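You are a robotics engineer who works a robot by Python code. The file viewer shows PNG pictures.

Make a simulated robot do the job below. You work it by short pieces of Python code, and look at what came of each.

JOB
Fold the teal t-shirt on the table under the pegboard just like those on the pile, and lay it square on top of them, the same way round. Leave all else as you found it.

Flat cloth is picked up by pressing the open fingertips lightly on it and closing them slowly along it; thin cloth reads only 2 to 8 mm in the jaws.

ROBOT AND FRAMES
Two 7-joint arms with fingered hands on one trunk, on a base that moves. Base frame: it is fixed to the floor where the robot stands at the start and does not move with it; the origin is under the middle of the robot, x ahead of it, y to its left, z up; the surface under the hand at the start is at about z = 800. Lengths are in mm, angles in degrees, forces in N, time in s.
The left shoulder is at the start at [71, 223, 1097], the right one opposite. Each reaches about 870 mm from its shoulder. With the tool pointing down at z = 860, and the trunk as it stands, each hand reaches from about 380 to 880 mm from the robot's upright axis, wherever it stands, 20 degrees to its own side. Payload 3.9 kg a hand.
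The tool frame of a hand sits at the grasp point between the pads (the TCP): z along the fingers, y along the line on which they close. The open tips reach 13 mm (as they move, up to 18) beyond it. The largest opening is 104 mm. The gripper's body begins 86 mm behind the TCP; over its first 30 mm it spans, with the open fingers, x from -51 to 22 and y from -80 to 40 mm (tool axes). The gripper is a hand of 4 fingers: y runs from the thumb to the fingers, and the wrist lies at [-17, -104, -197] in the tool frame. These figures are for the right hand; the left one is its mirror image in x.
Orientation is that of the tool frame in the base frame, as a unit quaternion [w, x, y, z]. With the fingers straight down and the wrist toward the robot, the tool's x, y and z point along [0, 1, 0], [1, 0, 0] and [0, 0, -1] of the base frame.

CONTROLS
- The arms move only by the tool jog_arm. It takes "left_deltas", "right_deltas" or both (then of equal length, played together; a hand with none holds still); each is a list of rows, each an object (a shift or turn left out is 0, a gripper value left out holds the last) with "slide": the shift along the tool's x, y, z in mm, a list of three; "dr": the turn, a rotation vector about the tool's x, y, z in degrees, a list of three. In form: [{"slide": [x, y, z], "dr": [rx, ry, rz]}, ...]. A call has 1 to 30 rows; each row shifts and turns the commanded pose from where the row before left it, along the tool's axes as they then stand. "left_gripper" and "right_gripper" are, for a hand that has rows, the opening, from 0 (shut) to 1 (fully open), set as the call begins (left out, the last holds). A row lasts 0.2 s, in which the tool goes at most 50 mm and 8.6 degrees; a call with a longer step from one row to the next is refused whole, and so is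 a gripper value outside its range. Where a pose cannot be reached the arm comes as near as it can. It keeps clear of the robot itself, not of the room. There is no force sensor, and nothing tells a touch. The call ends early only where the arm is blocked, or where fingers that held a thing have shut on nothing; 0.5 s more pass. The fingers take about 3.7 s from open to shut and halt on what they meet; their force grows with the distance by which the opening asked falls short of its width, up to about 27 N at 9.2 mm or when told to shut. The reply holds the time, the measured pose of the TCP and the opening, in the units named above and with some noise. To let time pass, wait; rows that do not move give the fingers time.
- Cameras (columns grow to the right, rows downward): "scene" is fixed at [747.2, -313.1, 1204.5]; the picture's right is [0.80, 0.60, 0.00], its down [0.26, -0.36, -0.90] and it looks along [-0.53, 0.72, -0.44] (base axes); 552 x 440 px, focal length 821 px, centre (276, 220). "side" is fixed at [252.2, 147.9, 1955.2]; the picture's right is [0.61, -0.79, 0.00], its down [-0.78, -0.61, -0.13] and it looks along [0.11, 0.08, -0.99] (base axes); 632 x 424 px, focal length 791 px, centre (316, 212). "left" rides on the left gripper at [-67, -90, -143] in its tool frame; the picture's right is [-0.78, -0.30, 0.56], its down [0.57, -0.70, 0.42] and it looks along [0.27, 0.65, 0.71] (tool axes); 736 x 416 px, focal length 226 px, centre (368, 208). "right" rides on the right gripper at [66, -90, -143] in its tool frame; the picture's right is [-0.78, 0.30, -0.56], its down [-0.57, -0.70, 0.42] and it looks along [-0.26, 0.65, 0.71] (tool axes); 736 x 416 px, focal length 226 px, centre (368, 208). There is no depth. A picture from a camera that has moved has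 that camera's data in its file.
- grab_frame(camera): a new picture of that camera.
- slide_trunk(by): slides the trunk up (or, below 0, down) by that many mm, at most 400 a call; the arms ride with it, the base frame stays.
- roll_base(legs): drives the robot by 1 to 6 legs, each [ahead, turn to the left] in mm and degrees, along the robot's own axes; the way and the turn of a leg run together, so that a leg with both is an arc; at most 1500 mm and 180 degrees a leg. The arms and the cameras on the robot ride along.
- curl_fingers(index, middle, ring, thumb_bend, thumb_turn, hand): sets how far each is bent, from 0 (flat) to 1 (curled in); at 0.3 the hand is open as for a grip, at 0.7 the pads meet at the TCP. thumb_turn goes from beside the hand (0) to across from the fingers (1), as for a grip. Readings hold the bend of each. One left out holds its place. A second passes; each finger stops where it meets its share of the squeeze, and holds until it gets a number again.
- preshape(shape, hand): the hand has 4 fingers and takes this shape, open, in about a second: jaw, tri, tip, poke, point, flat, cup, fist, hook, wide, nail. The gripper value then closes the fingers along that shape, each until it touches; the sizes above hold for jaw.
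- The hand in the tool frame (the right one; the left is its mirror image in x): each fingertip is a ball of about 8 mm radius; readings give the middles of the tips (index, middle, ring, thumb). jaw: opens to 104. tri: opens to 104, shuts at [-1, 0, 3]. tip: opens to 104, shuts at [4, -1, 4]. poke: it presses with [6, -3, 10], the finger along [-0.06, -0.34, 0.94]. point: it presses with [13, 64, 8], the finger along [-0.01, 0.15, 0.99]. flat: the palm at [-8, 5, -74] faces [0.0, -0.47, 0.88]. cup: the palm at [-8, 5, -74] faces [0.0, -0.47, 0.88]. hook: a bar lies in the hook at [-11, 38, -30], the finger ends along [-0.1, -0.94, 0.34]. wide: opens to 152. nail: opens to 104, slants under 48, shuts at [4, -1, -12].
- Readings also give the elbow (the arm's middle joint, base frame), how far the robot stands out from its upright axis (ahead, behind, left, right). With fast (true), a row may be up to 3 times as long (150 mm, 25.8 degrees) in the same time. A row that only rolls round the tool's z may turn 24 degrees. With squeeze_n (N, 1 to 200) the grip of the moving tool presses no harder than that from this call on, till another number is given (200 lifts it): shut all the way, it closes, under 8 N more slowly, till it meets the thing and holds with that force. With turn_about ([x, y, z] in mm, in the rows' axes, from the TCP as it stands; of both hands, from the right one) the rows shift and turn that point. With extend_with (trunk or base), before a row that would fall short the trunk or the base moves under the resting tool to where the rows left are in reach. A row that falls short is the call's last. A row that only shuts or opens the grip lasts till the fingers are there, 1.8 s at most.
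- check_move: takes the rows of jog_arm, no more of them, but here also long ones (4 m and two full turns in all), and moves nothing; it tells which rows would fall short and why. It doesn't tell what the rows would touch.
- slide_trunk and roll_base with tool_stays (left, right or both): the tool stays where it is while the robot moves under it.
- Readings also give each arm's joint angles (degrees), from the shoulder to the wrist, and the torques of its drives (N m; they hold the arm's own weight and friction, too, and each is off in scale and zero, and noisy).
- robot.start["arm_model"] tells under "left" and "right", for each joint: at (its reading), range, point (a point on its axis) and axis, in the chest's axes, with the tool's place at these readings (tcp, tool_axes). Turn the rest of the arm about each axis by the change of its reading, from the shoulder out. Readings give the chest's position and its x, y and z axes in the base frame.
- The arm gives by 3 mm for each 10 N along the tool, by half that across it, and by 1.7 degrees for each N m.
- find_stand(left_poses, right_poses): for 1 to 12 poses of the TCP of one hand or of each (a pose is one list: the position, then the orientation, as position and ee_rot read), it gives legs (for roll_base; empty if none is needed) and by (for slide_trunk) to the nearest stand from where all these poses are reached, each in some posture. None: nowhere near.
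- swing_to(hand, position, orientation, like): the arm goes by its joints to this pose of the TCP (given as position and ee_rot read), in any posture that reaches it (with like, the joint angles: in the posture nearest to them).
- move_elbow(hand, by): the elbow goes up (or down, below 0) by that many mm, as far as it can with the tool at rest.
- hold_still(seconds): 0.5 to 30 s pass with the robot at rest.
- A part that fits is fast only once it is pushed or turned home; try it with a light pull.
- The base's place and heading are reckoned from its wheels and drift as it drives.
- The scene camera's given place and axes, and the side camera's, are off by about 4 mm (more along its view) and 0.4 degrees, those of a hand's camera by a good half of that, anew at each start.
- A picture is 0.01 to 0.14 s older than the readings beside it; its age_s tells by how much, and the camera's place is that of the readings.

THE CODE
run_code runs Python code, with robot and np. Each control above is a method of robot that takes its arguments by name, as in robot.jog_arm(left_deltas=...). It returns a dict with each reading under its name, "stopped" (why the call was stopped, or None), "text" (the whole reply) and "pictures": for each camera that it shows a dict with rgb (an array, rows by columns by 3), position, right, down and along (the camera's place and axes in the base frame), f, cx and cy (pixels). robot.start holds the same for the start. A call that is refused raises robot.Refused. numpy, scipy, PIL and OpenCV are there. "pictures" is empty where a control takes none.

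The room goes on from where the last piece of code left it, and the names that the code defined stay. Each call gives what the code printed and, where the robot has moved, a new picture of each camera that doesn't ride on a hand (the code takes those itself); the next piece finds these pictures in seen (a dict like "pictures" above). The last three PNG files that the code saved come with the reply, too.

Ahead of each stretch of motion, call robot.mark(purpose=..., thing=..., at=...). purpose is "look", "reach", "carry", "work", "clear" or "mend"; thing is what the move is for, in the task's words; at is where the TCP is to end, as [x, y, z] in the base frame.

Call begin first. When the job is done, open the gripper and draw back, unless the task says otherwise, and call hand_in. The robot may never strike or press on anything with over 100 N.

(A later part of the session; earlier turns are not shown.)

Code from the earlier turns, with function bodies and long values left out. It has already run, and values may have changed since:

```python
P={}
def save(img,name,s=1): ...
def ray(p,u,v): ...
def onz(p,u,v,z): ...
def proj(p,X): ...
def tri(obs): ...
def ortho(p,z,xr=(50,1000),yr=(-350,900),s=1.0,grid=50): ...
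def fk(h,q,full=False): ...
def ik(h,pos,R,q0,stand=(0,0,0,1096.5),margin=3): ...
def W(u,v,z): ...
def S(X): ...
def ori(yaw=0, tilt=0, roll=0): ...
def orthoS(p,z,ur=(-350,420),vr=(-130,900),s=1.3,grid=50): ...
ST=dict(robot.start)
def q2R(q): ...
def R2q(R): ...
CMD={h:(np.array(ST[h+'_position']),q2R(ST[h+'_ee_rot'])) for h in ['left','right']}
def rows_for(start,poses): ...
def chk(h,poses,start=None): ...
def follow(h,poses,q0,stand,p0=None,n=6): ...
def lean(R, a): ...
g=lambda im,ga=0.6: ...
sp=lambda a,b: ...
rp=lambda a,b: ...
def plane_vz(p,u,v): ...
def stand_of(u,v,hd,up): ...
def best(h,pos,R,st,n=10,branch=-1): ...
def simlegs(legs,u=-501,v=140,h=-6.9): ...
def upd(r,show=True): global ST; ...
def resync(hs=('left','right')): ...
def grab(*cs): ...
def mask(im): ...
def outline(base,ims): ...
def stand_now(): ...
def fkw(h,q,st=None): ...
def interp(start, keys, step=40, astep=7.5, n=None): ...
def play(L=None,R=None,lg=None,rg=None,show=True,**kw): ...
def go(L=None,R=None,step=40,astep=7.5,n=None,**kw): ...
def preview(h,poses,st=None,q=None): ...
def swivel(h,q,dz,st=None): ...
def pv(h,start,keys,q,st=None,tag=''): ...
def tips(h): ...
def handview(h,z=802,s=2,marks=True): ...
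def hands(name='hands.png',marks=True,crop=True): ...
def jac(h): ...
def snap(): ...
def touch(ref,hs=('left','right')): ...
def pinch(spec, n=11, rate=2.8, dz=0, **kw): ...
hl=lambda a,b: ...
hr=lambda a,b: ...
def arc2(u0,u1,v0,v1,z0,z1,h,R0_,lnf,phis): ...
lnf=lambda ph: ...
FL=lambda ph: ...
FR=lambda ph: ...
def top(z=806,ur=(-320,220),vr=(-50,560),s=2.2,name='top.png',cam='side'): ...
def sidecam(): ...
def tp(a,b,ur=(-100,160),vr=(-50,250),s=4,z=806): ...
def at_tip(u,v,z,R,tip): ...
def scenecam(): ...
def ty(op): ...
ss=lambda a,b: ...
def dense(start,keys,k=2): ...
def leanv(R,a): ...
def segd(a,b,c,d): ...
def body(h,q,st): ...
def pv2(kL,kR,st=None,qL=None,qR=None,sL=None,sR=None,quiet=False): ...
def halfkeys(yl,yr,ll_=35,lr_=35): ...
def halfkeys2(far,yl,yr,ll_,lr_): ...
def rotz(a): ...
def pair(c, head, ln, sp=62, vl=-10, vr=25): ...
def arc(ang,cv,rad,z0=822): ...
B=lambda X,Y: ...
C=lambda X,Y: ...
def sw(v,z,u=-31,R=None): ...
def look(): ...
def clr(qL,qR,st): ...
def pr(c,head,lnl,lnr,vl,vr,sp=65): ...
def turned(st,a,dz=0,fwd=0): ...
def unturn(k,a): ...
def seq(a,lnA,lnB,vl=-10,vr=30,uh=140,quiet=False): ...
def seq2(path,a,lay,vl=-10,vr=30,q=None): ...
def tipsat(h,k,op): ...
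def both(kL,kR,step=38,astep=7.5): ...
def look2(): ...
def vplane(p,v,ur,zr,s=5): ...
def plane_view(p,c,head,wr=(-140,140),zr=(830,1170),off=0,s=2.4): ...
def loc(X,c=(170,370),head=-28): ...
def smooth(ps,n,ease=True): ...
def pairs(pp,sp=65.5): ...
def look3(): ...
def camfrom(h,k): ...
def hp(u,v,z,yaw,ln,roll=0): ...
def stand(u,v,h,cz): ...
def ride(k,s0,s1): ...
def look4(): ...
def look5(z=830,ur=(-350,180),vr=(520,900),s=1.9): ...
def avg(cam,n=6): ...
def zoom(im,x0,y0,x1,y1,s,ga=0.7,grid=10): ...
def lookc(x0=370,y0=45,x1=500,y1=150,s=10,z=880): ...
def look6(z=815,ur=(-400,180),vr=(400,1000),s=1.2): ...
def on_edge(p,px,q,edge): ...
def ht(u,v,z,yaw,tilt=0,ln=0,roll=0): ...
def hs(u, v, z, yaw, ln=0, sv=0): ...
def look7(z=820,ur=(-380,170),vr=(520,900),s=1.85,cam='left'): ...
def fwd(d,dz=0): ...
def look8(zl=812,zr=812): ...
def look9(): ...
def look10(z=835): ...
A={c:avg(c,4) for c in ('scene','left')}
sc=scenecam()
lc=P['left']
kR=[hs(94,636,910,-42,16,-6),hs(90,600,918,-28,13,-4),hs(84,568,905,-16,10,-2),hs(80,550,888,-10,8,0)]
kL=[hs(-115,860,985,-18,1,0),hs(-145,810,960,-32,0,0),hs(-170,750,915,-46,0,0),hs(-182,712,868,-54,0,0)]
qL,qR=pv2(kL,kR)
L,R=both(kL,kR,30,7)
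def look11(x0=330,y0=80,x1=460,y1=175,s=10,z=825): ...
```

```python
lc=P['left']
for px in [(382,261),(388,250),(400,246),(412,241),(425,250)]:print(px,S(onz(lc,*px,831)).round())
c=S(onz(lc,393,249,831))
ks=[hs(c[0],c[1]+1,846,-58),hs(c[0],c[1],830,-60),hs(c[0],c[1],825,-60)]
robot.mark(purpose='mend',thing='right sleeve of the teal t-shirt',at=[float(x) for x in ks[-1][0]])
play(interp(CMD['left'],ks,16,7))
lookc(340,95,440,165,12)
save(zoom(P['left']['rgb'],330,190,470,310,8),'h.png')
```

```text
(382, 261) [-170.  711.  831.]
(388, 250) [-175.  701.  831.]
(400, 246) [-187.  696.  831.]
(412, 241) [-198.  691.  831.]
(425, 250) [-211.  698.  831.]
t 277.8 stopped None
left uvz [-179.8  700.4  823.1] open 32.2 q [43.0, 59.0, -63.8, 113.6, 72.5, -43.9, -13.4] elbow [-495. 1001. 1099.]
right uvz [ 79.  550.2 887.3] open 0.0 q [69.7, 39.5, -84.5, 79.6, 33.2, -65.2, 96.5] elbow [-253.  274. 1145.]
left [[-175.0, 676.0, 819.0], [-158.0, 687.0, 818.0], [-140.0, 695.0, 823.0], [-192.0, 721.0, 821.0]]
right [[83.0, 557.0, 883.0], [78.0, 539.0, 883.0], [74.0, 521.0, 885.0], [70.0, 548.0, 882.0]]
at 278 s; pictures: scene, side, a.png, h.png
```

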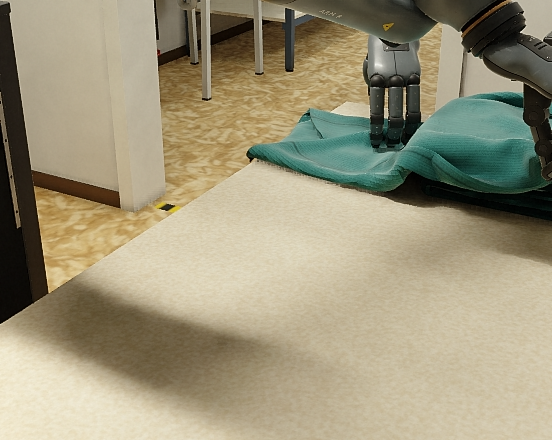

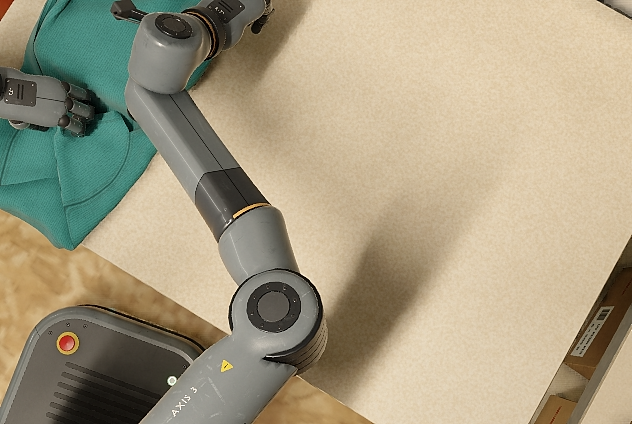

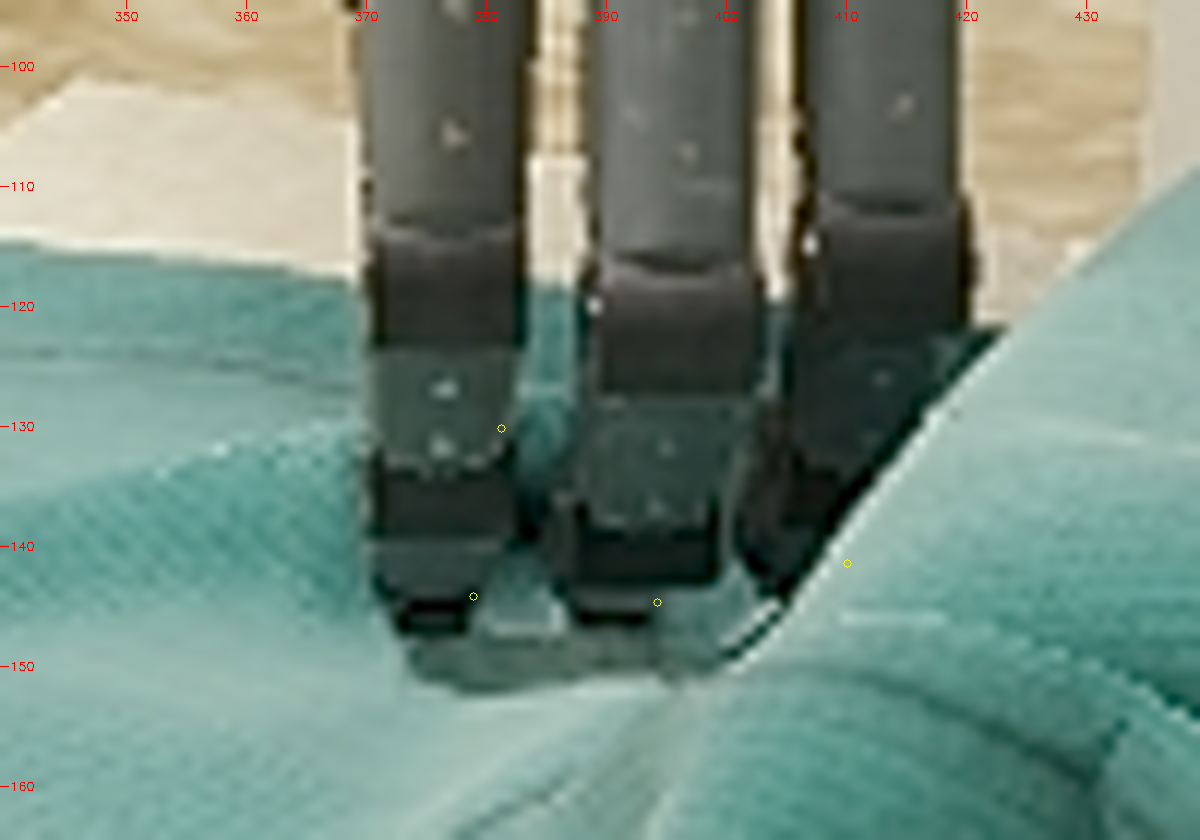

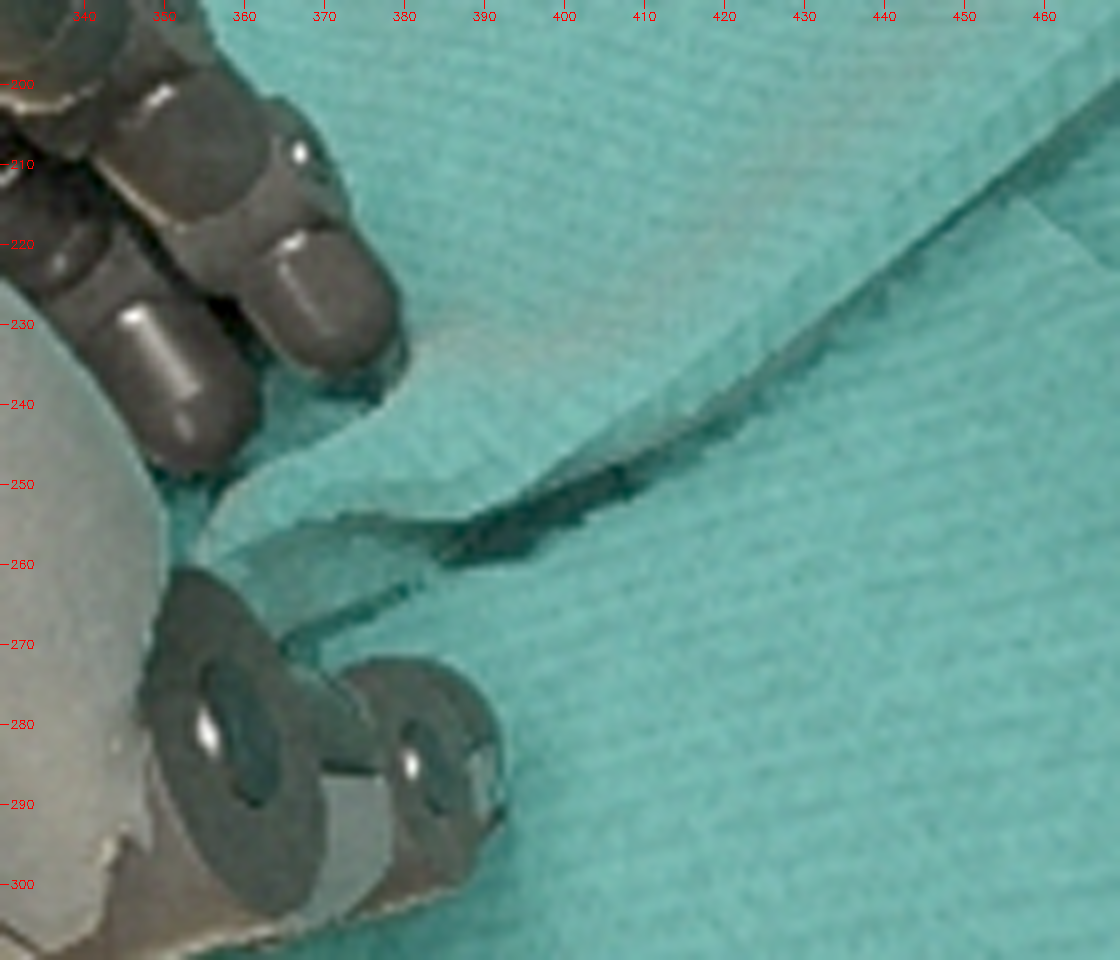

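```python
pinch({'left':0.5},n=7,rate=0.2,squeeze_n=9)
print(ST['left_opening'],ST['left_bend'])
kL=[hs(-186,705,836,-58),hs(-208,724,846,-50),hs(-230,741,848,-42),hs(-241,750,846,-36)]
kR=[hs(81,553,892,-10,8,0),hs(85,568,908,-12,10,4),hs(89,586,919,-14,12,9),hs(91,603,923,-16,14,14)]
kR2=[hs(93,625,915,-18,16,19),hs(94,642,893,-20,18,22)]
qL,qR=pv2(kL+[kL[-1]]*2,kR+kR2);print(qL.round(),qR.round())
robot.mark(purpose='work',thing='right side of the teal t-shirt',at=[float(x) for x in kR2[-1][0]])
L,R=both(kL,kR,14,7)
play(L,R)
look10(835)
```

```text
0.0 [0.69, 0.71, 0.72, 0.7, 1.0]
[-186.  705.  836.] [ 81. 553. 892.] err 0 0 marg (27, 4) (49, 6) clear 161 elL [-504. 1008. 1106.] elR [-252.  277. 1147.] minv 277
[-208.  724.  846.] [ 85. 568. 908.] err 0 0 marg (19, 4) (44, 6) clear 168 elL [-537. 1024. 1114.] elR [-247.  302. 1152.] minv 289
[-230.  741.  848.] [ 89. 586. 919.] err 0 0 marg (14, 4) (40, 6) clear 180 elL [-569. 1033. 1118.] elR [-246.  336. 1155.] minv 318
[-241.  750.  846.] [ 91. 603. 923.] err 0 0 marg (11, 4) (37, 6) clear 175 elL [-587. 1035. 1116.] elR [-249.  370. 1153.] minv 370
[-241.  750.  846.] [ 93. 625. 915.] err 0 0 marg (11, 4) (35, 2) clear 148 elL [-587. 1035. 1116.] elR [-262.  417. 1143.] minv 417
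[-241.  750.  846.] [ 94. 642. 893.] err 0 0 marg (11, 4) (23, 2) clear 119 elL [-587. 1035. 1116.] elR [-291.  467. 1121.] minv 467
[ 24.  73. -55. 132.  44. -43.  24.] [ 78.   0. -99.  32.  34. -74.  94.]
t 283.5 stopped None
left uvz [-241.6  751.2  845.1] open 0.0 q [25.3, 74.2, -56.3, 132.1, 43.6, -41.8, 24.3] elbow [-587. 1036. 1119.]
right uvz [ 90.2 603.4 922.8] open 0.0 q [78.0, 22.3, -89.9, 62.9, 32.9, -78.0, 95.5] elbow [-249.  370. 1154.]
at 284 s; pictures: scene, side, a.png, h.png, o.png
```

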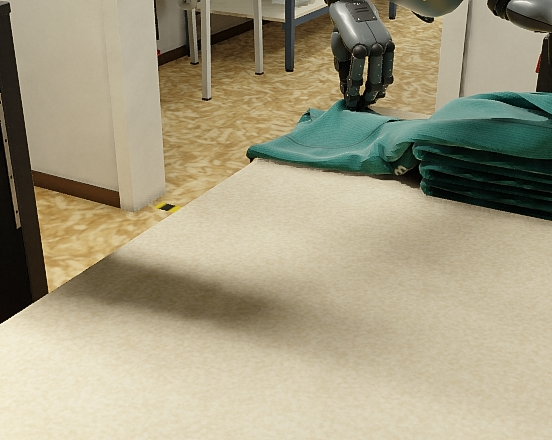

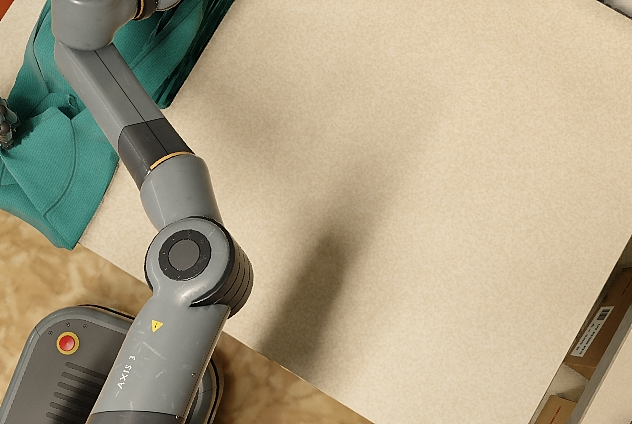

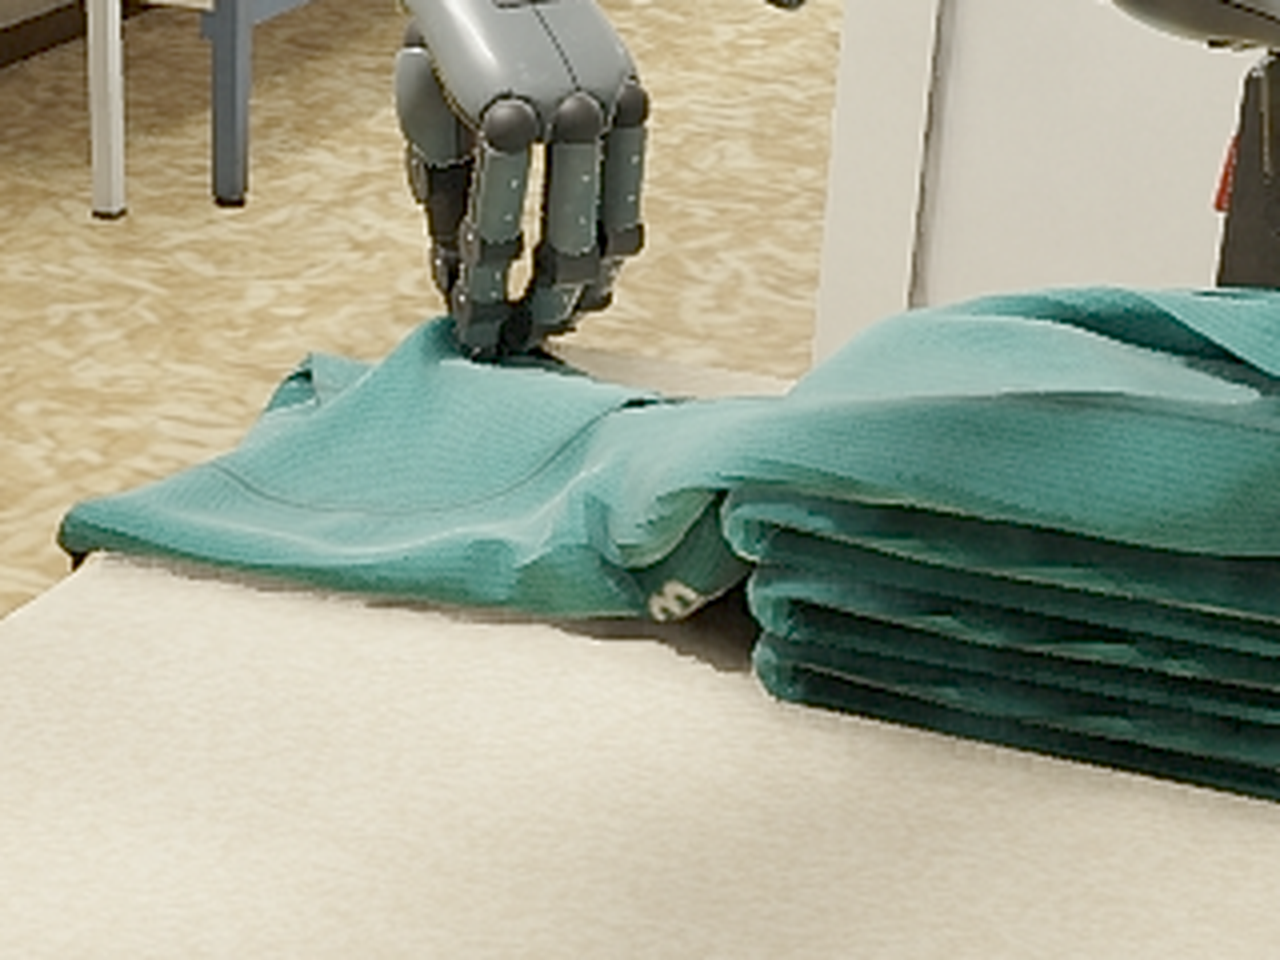

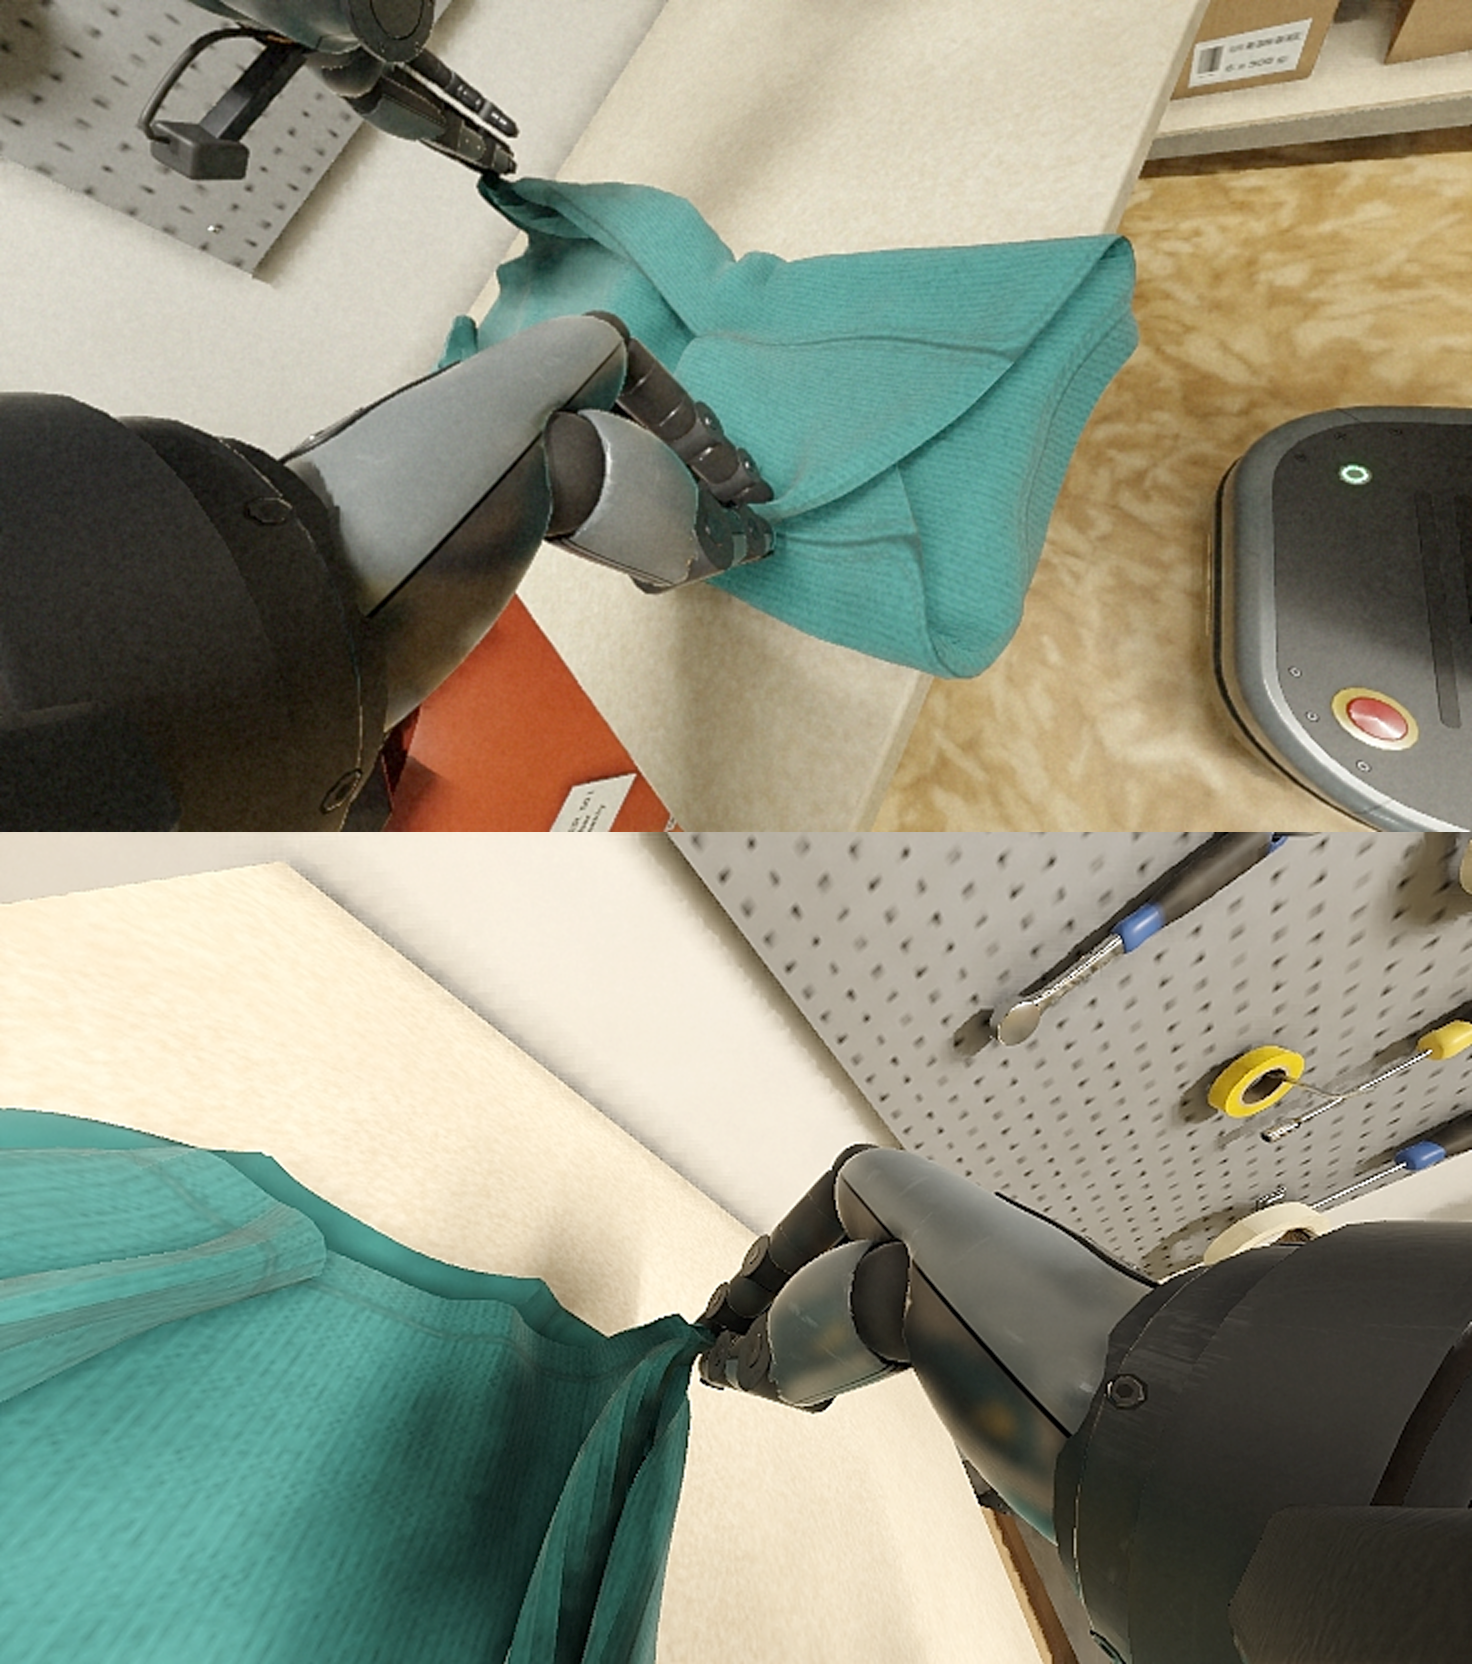

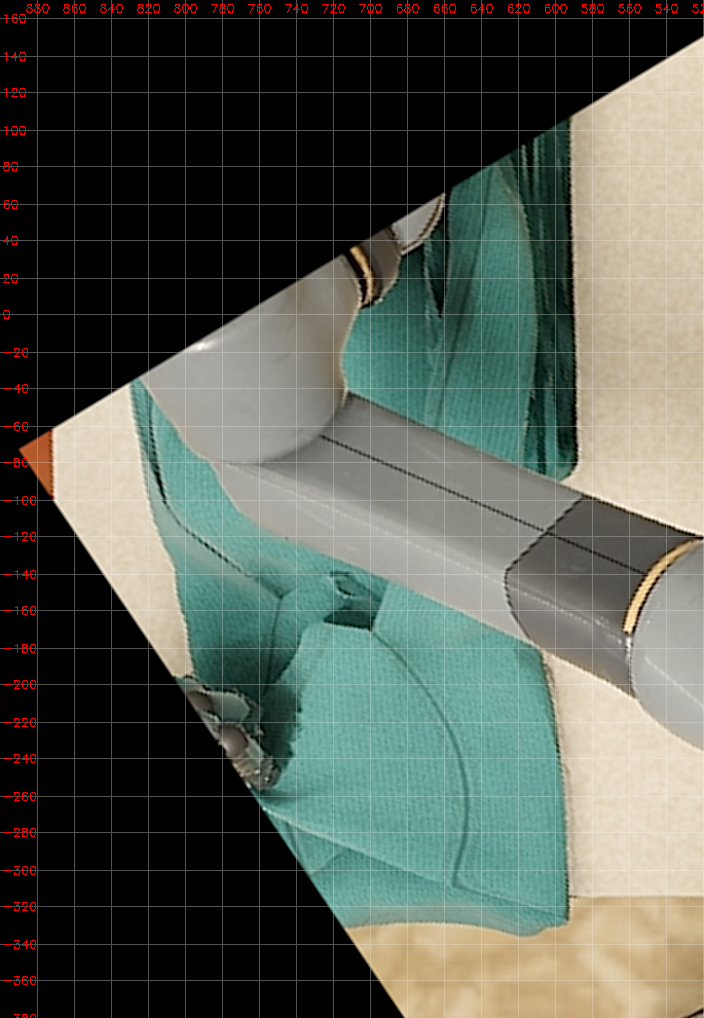

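```python
kL=[hs(-240,749,840,-36),hs(-239,748,833,-36)]
kR2=[hs(93,628,914,-18,16,19),hs(95,650,890,-20,18,22)]
L,R=both(kL,kR2,12,7)
play(L,R)
look10(850)
```

```text
t 285.7 stopped None
left uvz [-238.7  748.6  831.3] open 0.0 q [25.9, 72.6, -58.6, 130.2, 41.8, -40.8, 24.7] elbow [-582. 1033. 1112.]
right uvz [ 94.6 649.8 889.9] open 0.0 q [77.7, -5.6, -101.8, 22.5, 37.8, -70.7, 92.2] elbow [-309.  489. 1113.]
at 286 s; pictures: scene, side, a.png, h.png, o.png
```

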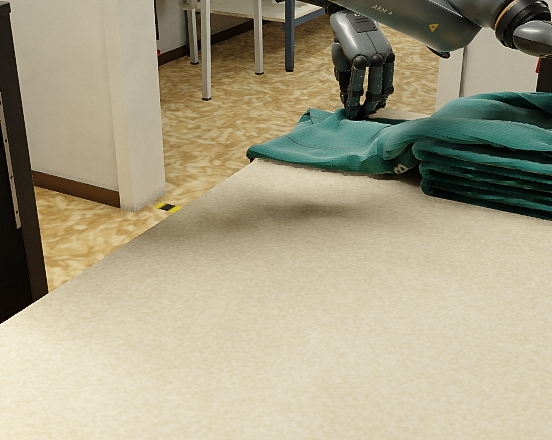

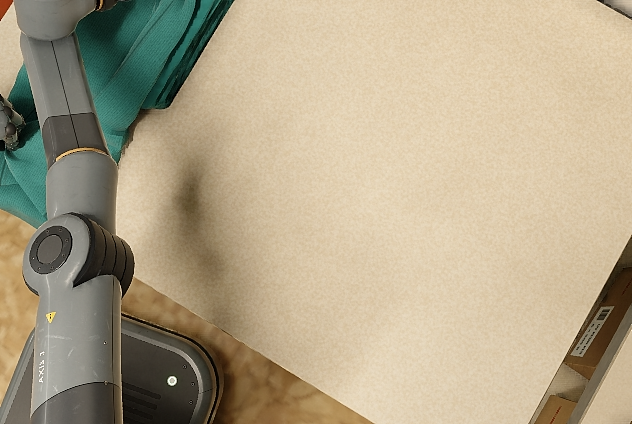

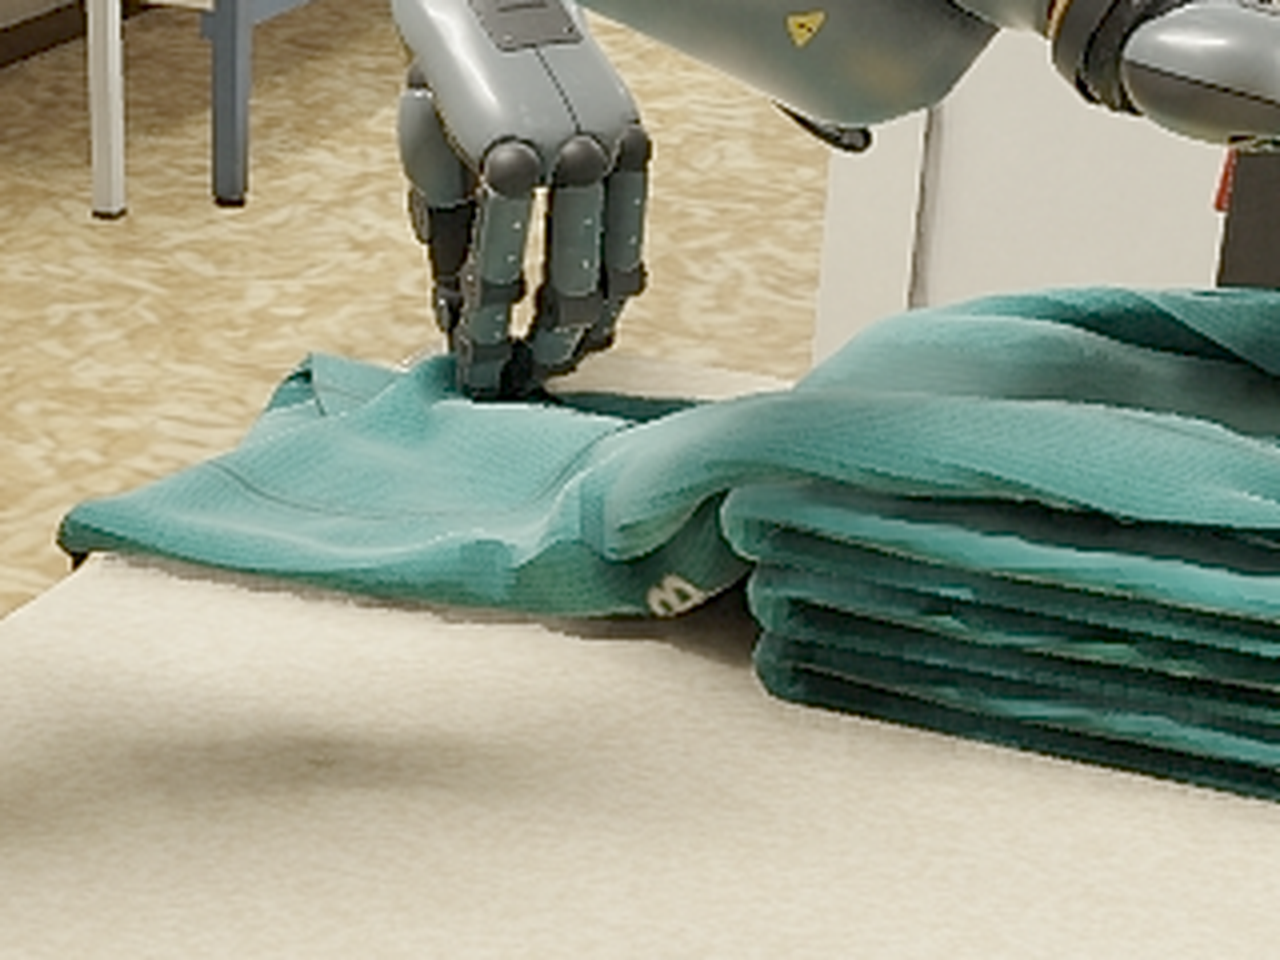

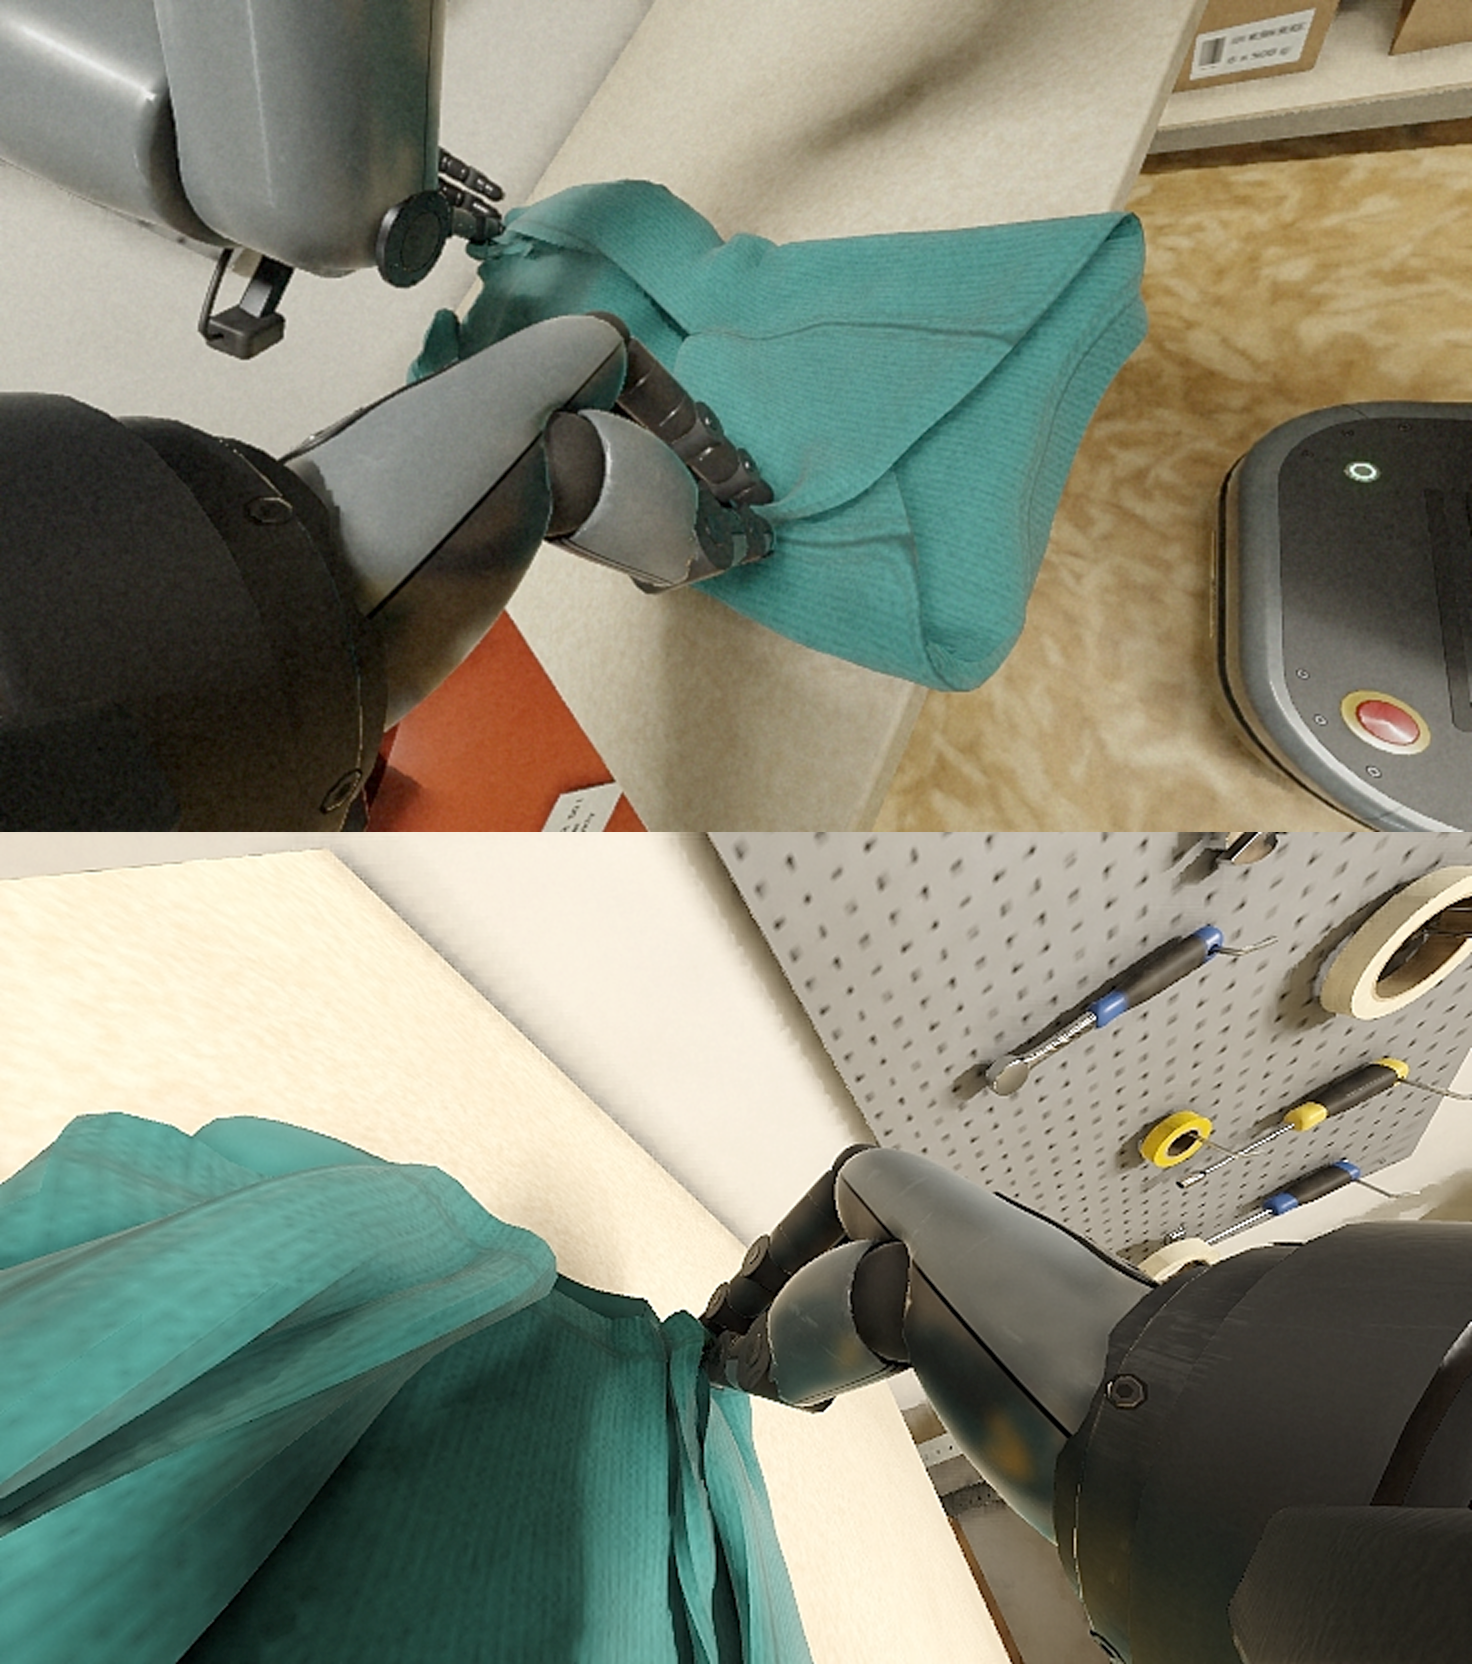

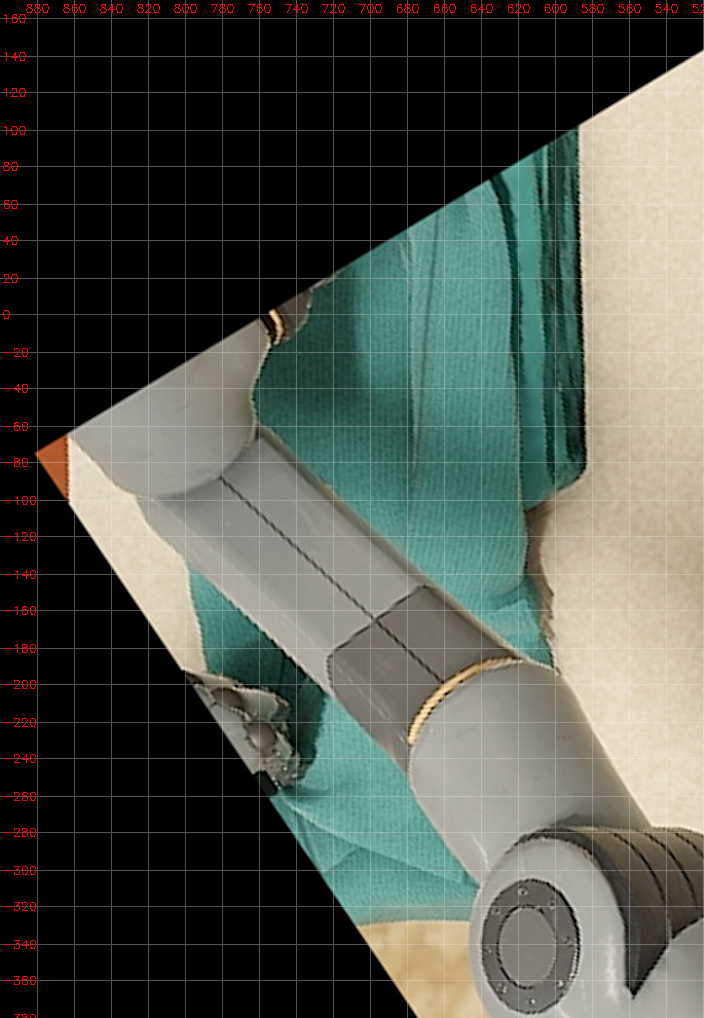

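```python
robot.mark(purpose='clear',thing='right side of the teal t-shirt',at=[float(x) for x in W(90,640,940)])
play([hs(-239,745,829,-36)],[hs(95,644,885,-20,18,22)],show=False)
pL,RmL=CMD['left'];pR,RmR=CMD['right'];up=np.array([0,0,1.])
kl=[(pL+up*z,RmL) for z in(0,1,4,10,22,42)]
kr=[(pR+up*z+RmR[:,1]*d,RmR) for z,d in((0,1),(1,3),(3,6),(8,8),(18,9),(38,8))]
play(kl,kr,lg=0.3,rg=0.3,show=False)
kL=[hs(-215,790,930,-36),hs(-140,850,975,-36,2),hs(-60,865,985,-36,4)]
kR=[hs(70,610,960,-5,12,10),hs(-10,590,975,15,6,0),hs(-90,600,965,35,0,-5)]
qL,qR=pv2(kL,kR);print(qL.round(),qR.round())
```

```text
[-215.  790.  930.] [ 70. 610. 960.] err 0 0 marg (10, 4) (43, 6) clear 132 elL [-585. 1048. 1186.] elR [-239.  333. 1211.] minv 333
[-140.  850.  975.] [-10. 590. 975.] err 0 0 marg (26, 4) (37, 4) clear 137 elL [-554. 1043. 1187.] elR [-258.  230. 1236.] minv 230
[-60. 865. 985.] [-90. 600. 965.] err 0 0 marg (45, 4) (24, 4) clear 197 elL [-492. 1019. 1166.] elR [-278.  188. 1241.] minv 188
[ 53.  68. -48.  98.  87. -53. -10.] [ 83.  63. -93. 120.  48. -45.  73.]
at 288 s; pictures: scene, side
```

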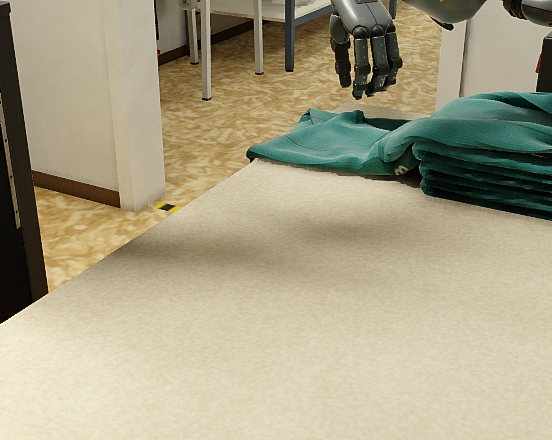

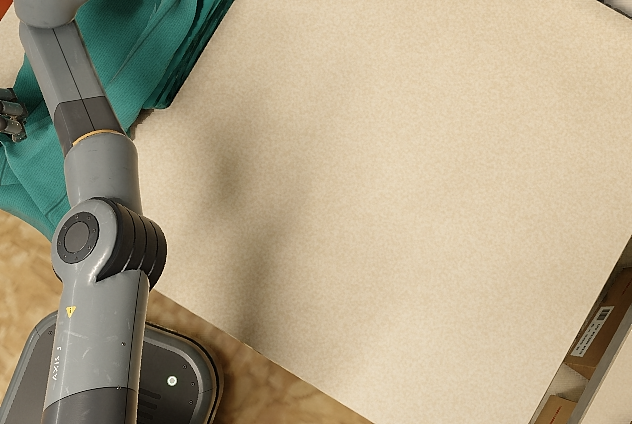

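```python
kL=[hs(-215,790,930,-34),hs(-140,855,970,-28,2),hs(-60,880,975,-22,4)]
kR=[hs(70,610,960,-5,12,10),hs(-10,595,975,10,6,0),hs(-95,610,965,22,0,-4)]
robot.mark(purpose='mend',thing='left side of the teal t-shirt',at=[float(x) for x in kL[-1][0]])
L,R=both(kL,kR,40,7.5)
play(L,R)
look7(855)
```

```text
t 291.0 stopped None
left uvz [-59.7 880.5 974.2] open 29.7 q [50.3, 69.6, -50.1, 102.0, 73.9, -49.4, 9.9] elbow [-504. 1025. 1163.]
right uvz [-95.1 609.7 965. ] open 31.1 q [82.8, 58.4, -91.4, 119.9, 44.6, -57.9, 87.5] elbow [-267.  208. 1235.]
at 291 s; pictures: scene, side, a.png, h.png, o.png
```

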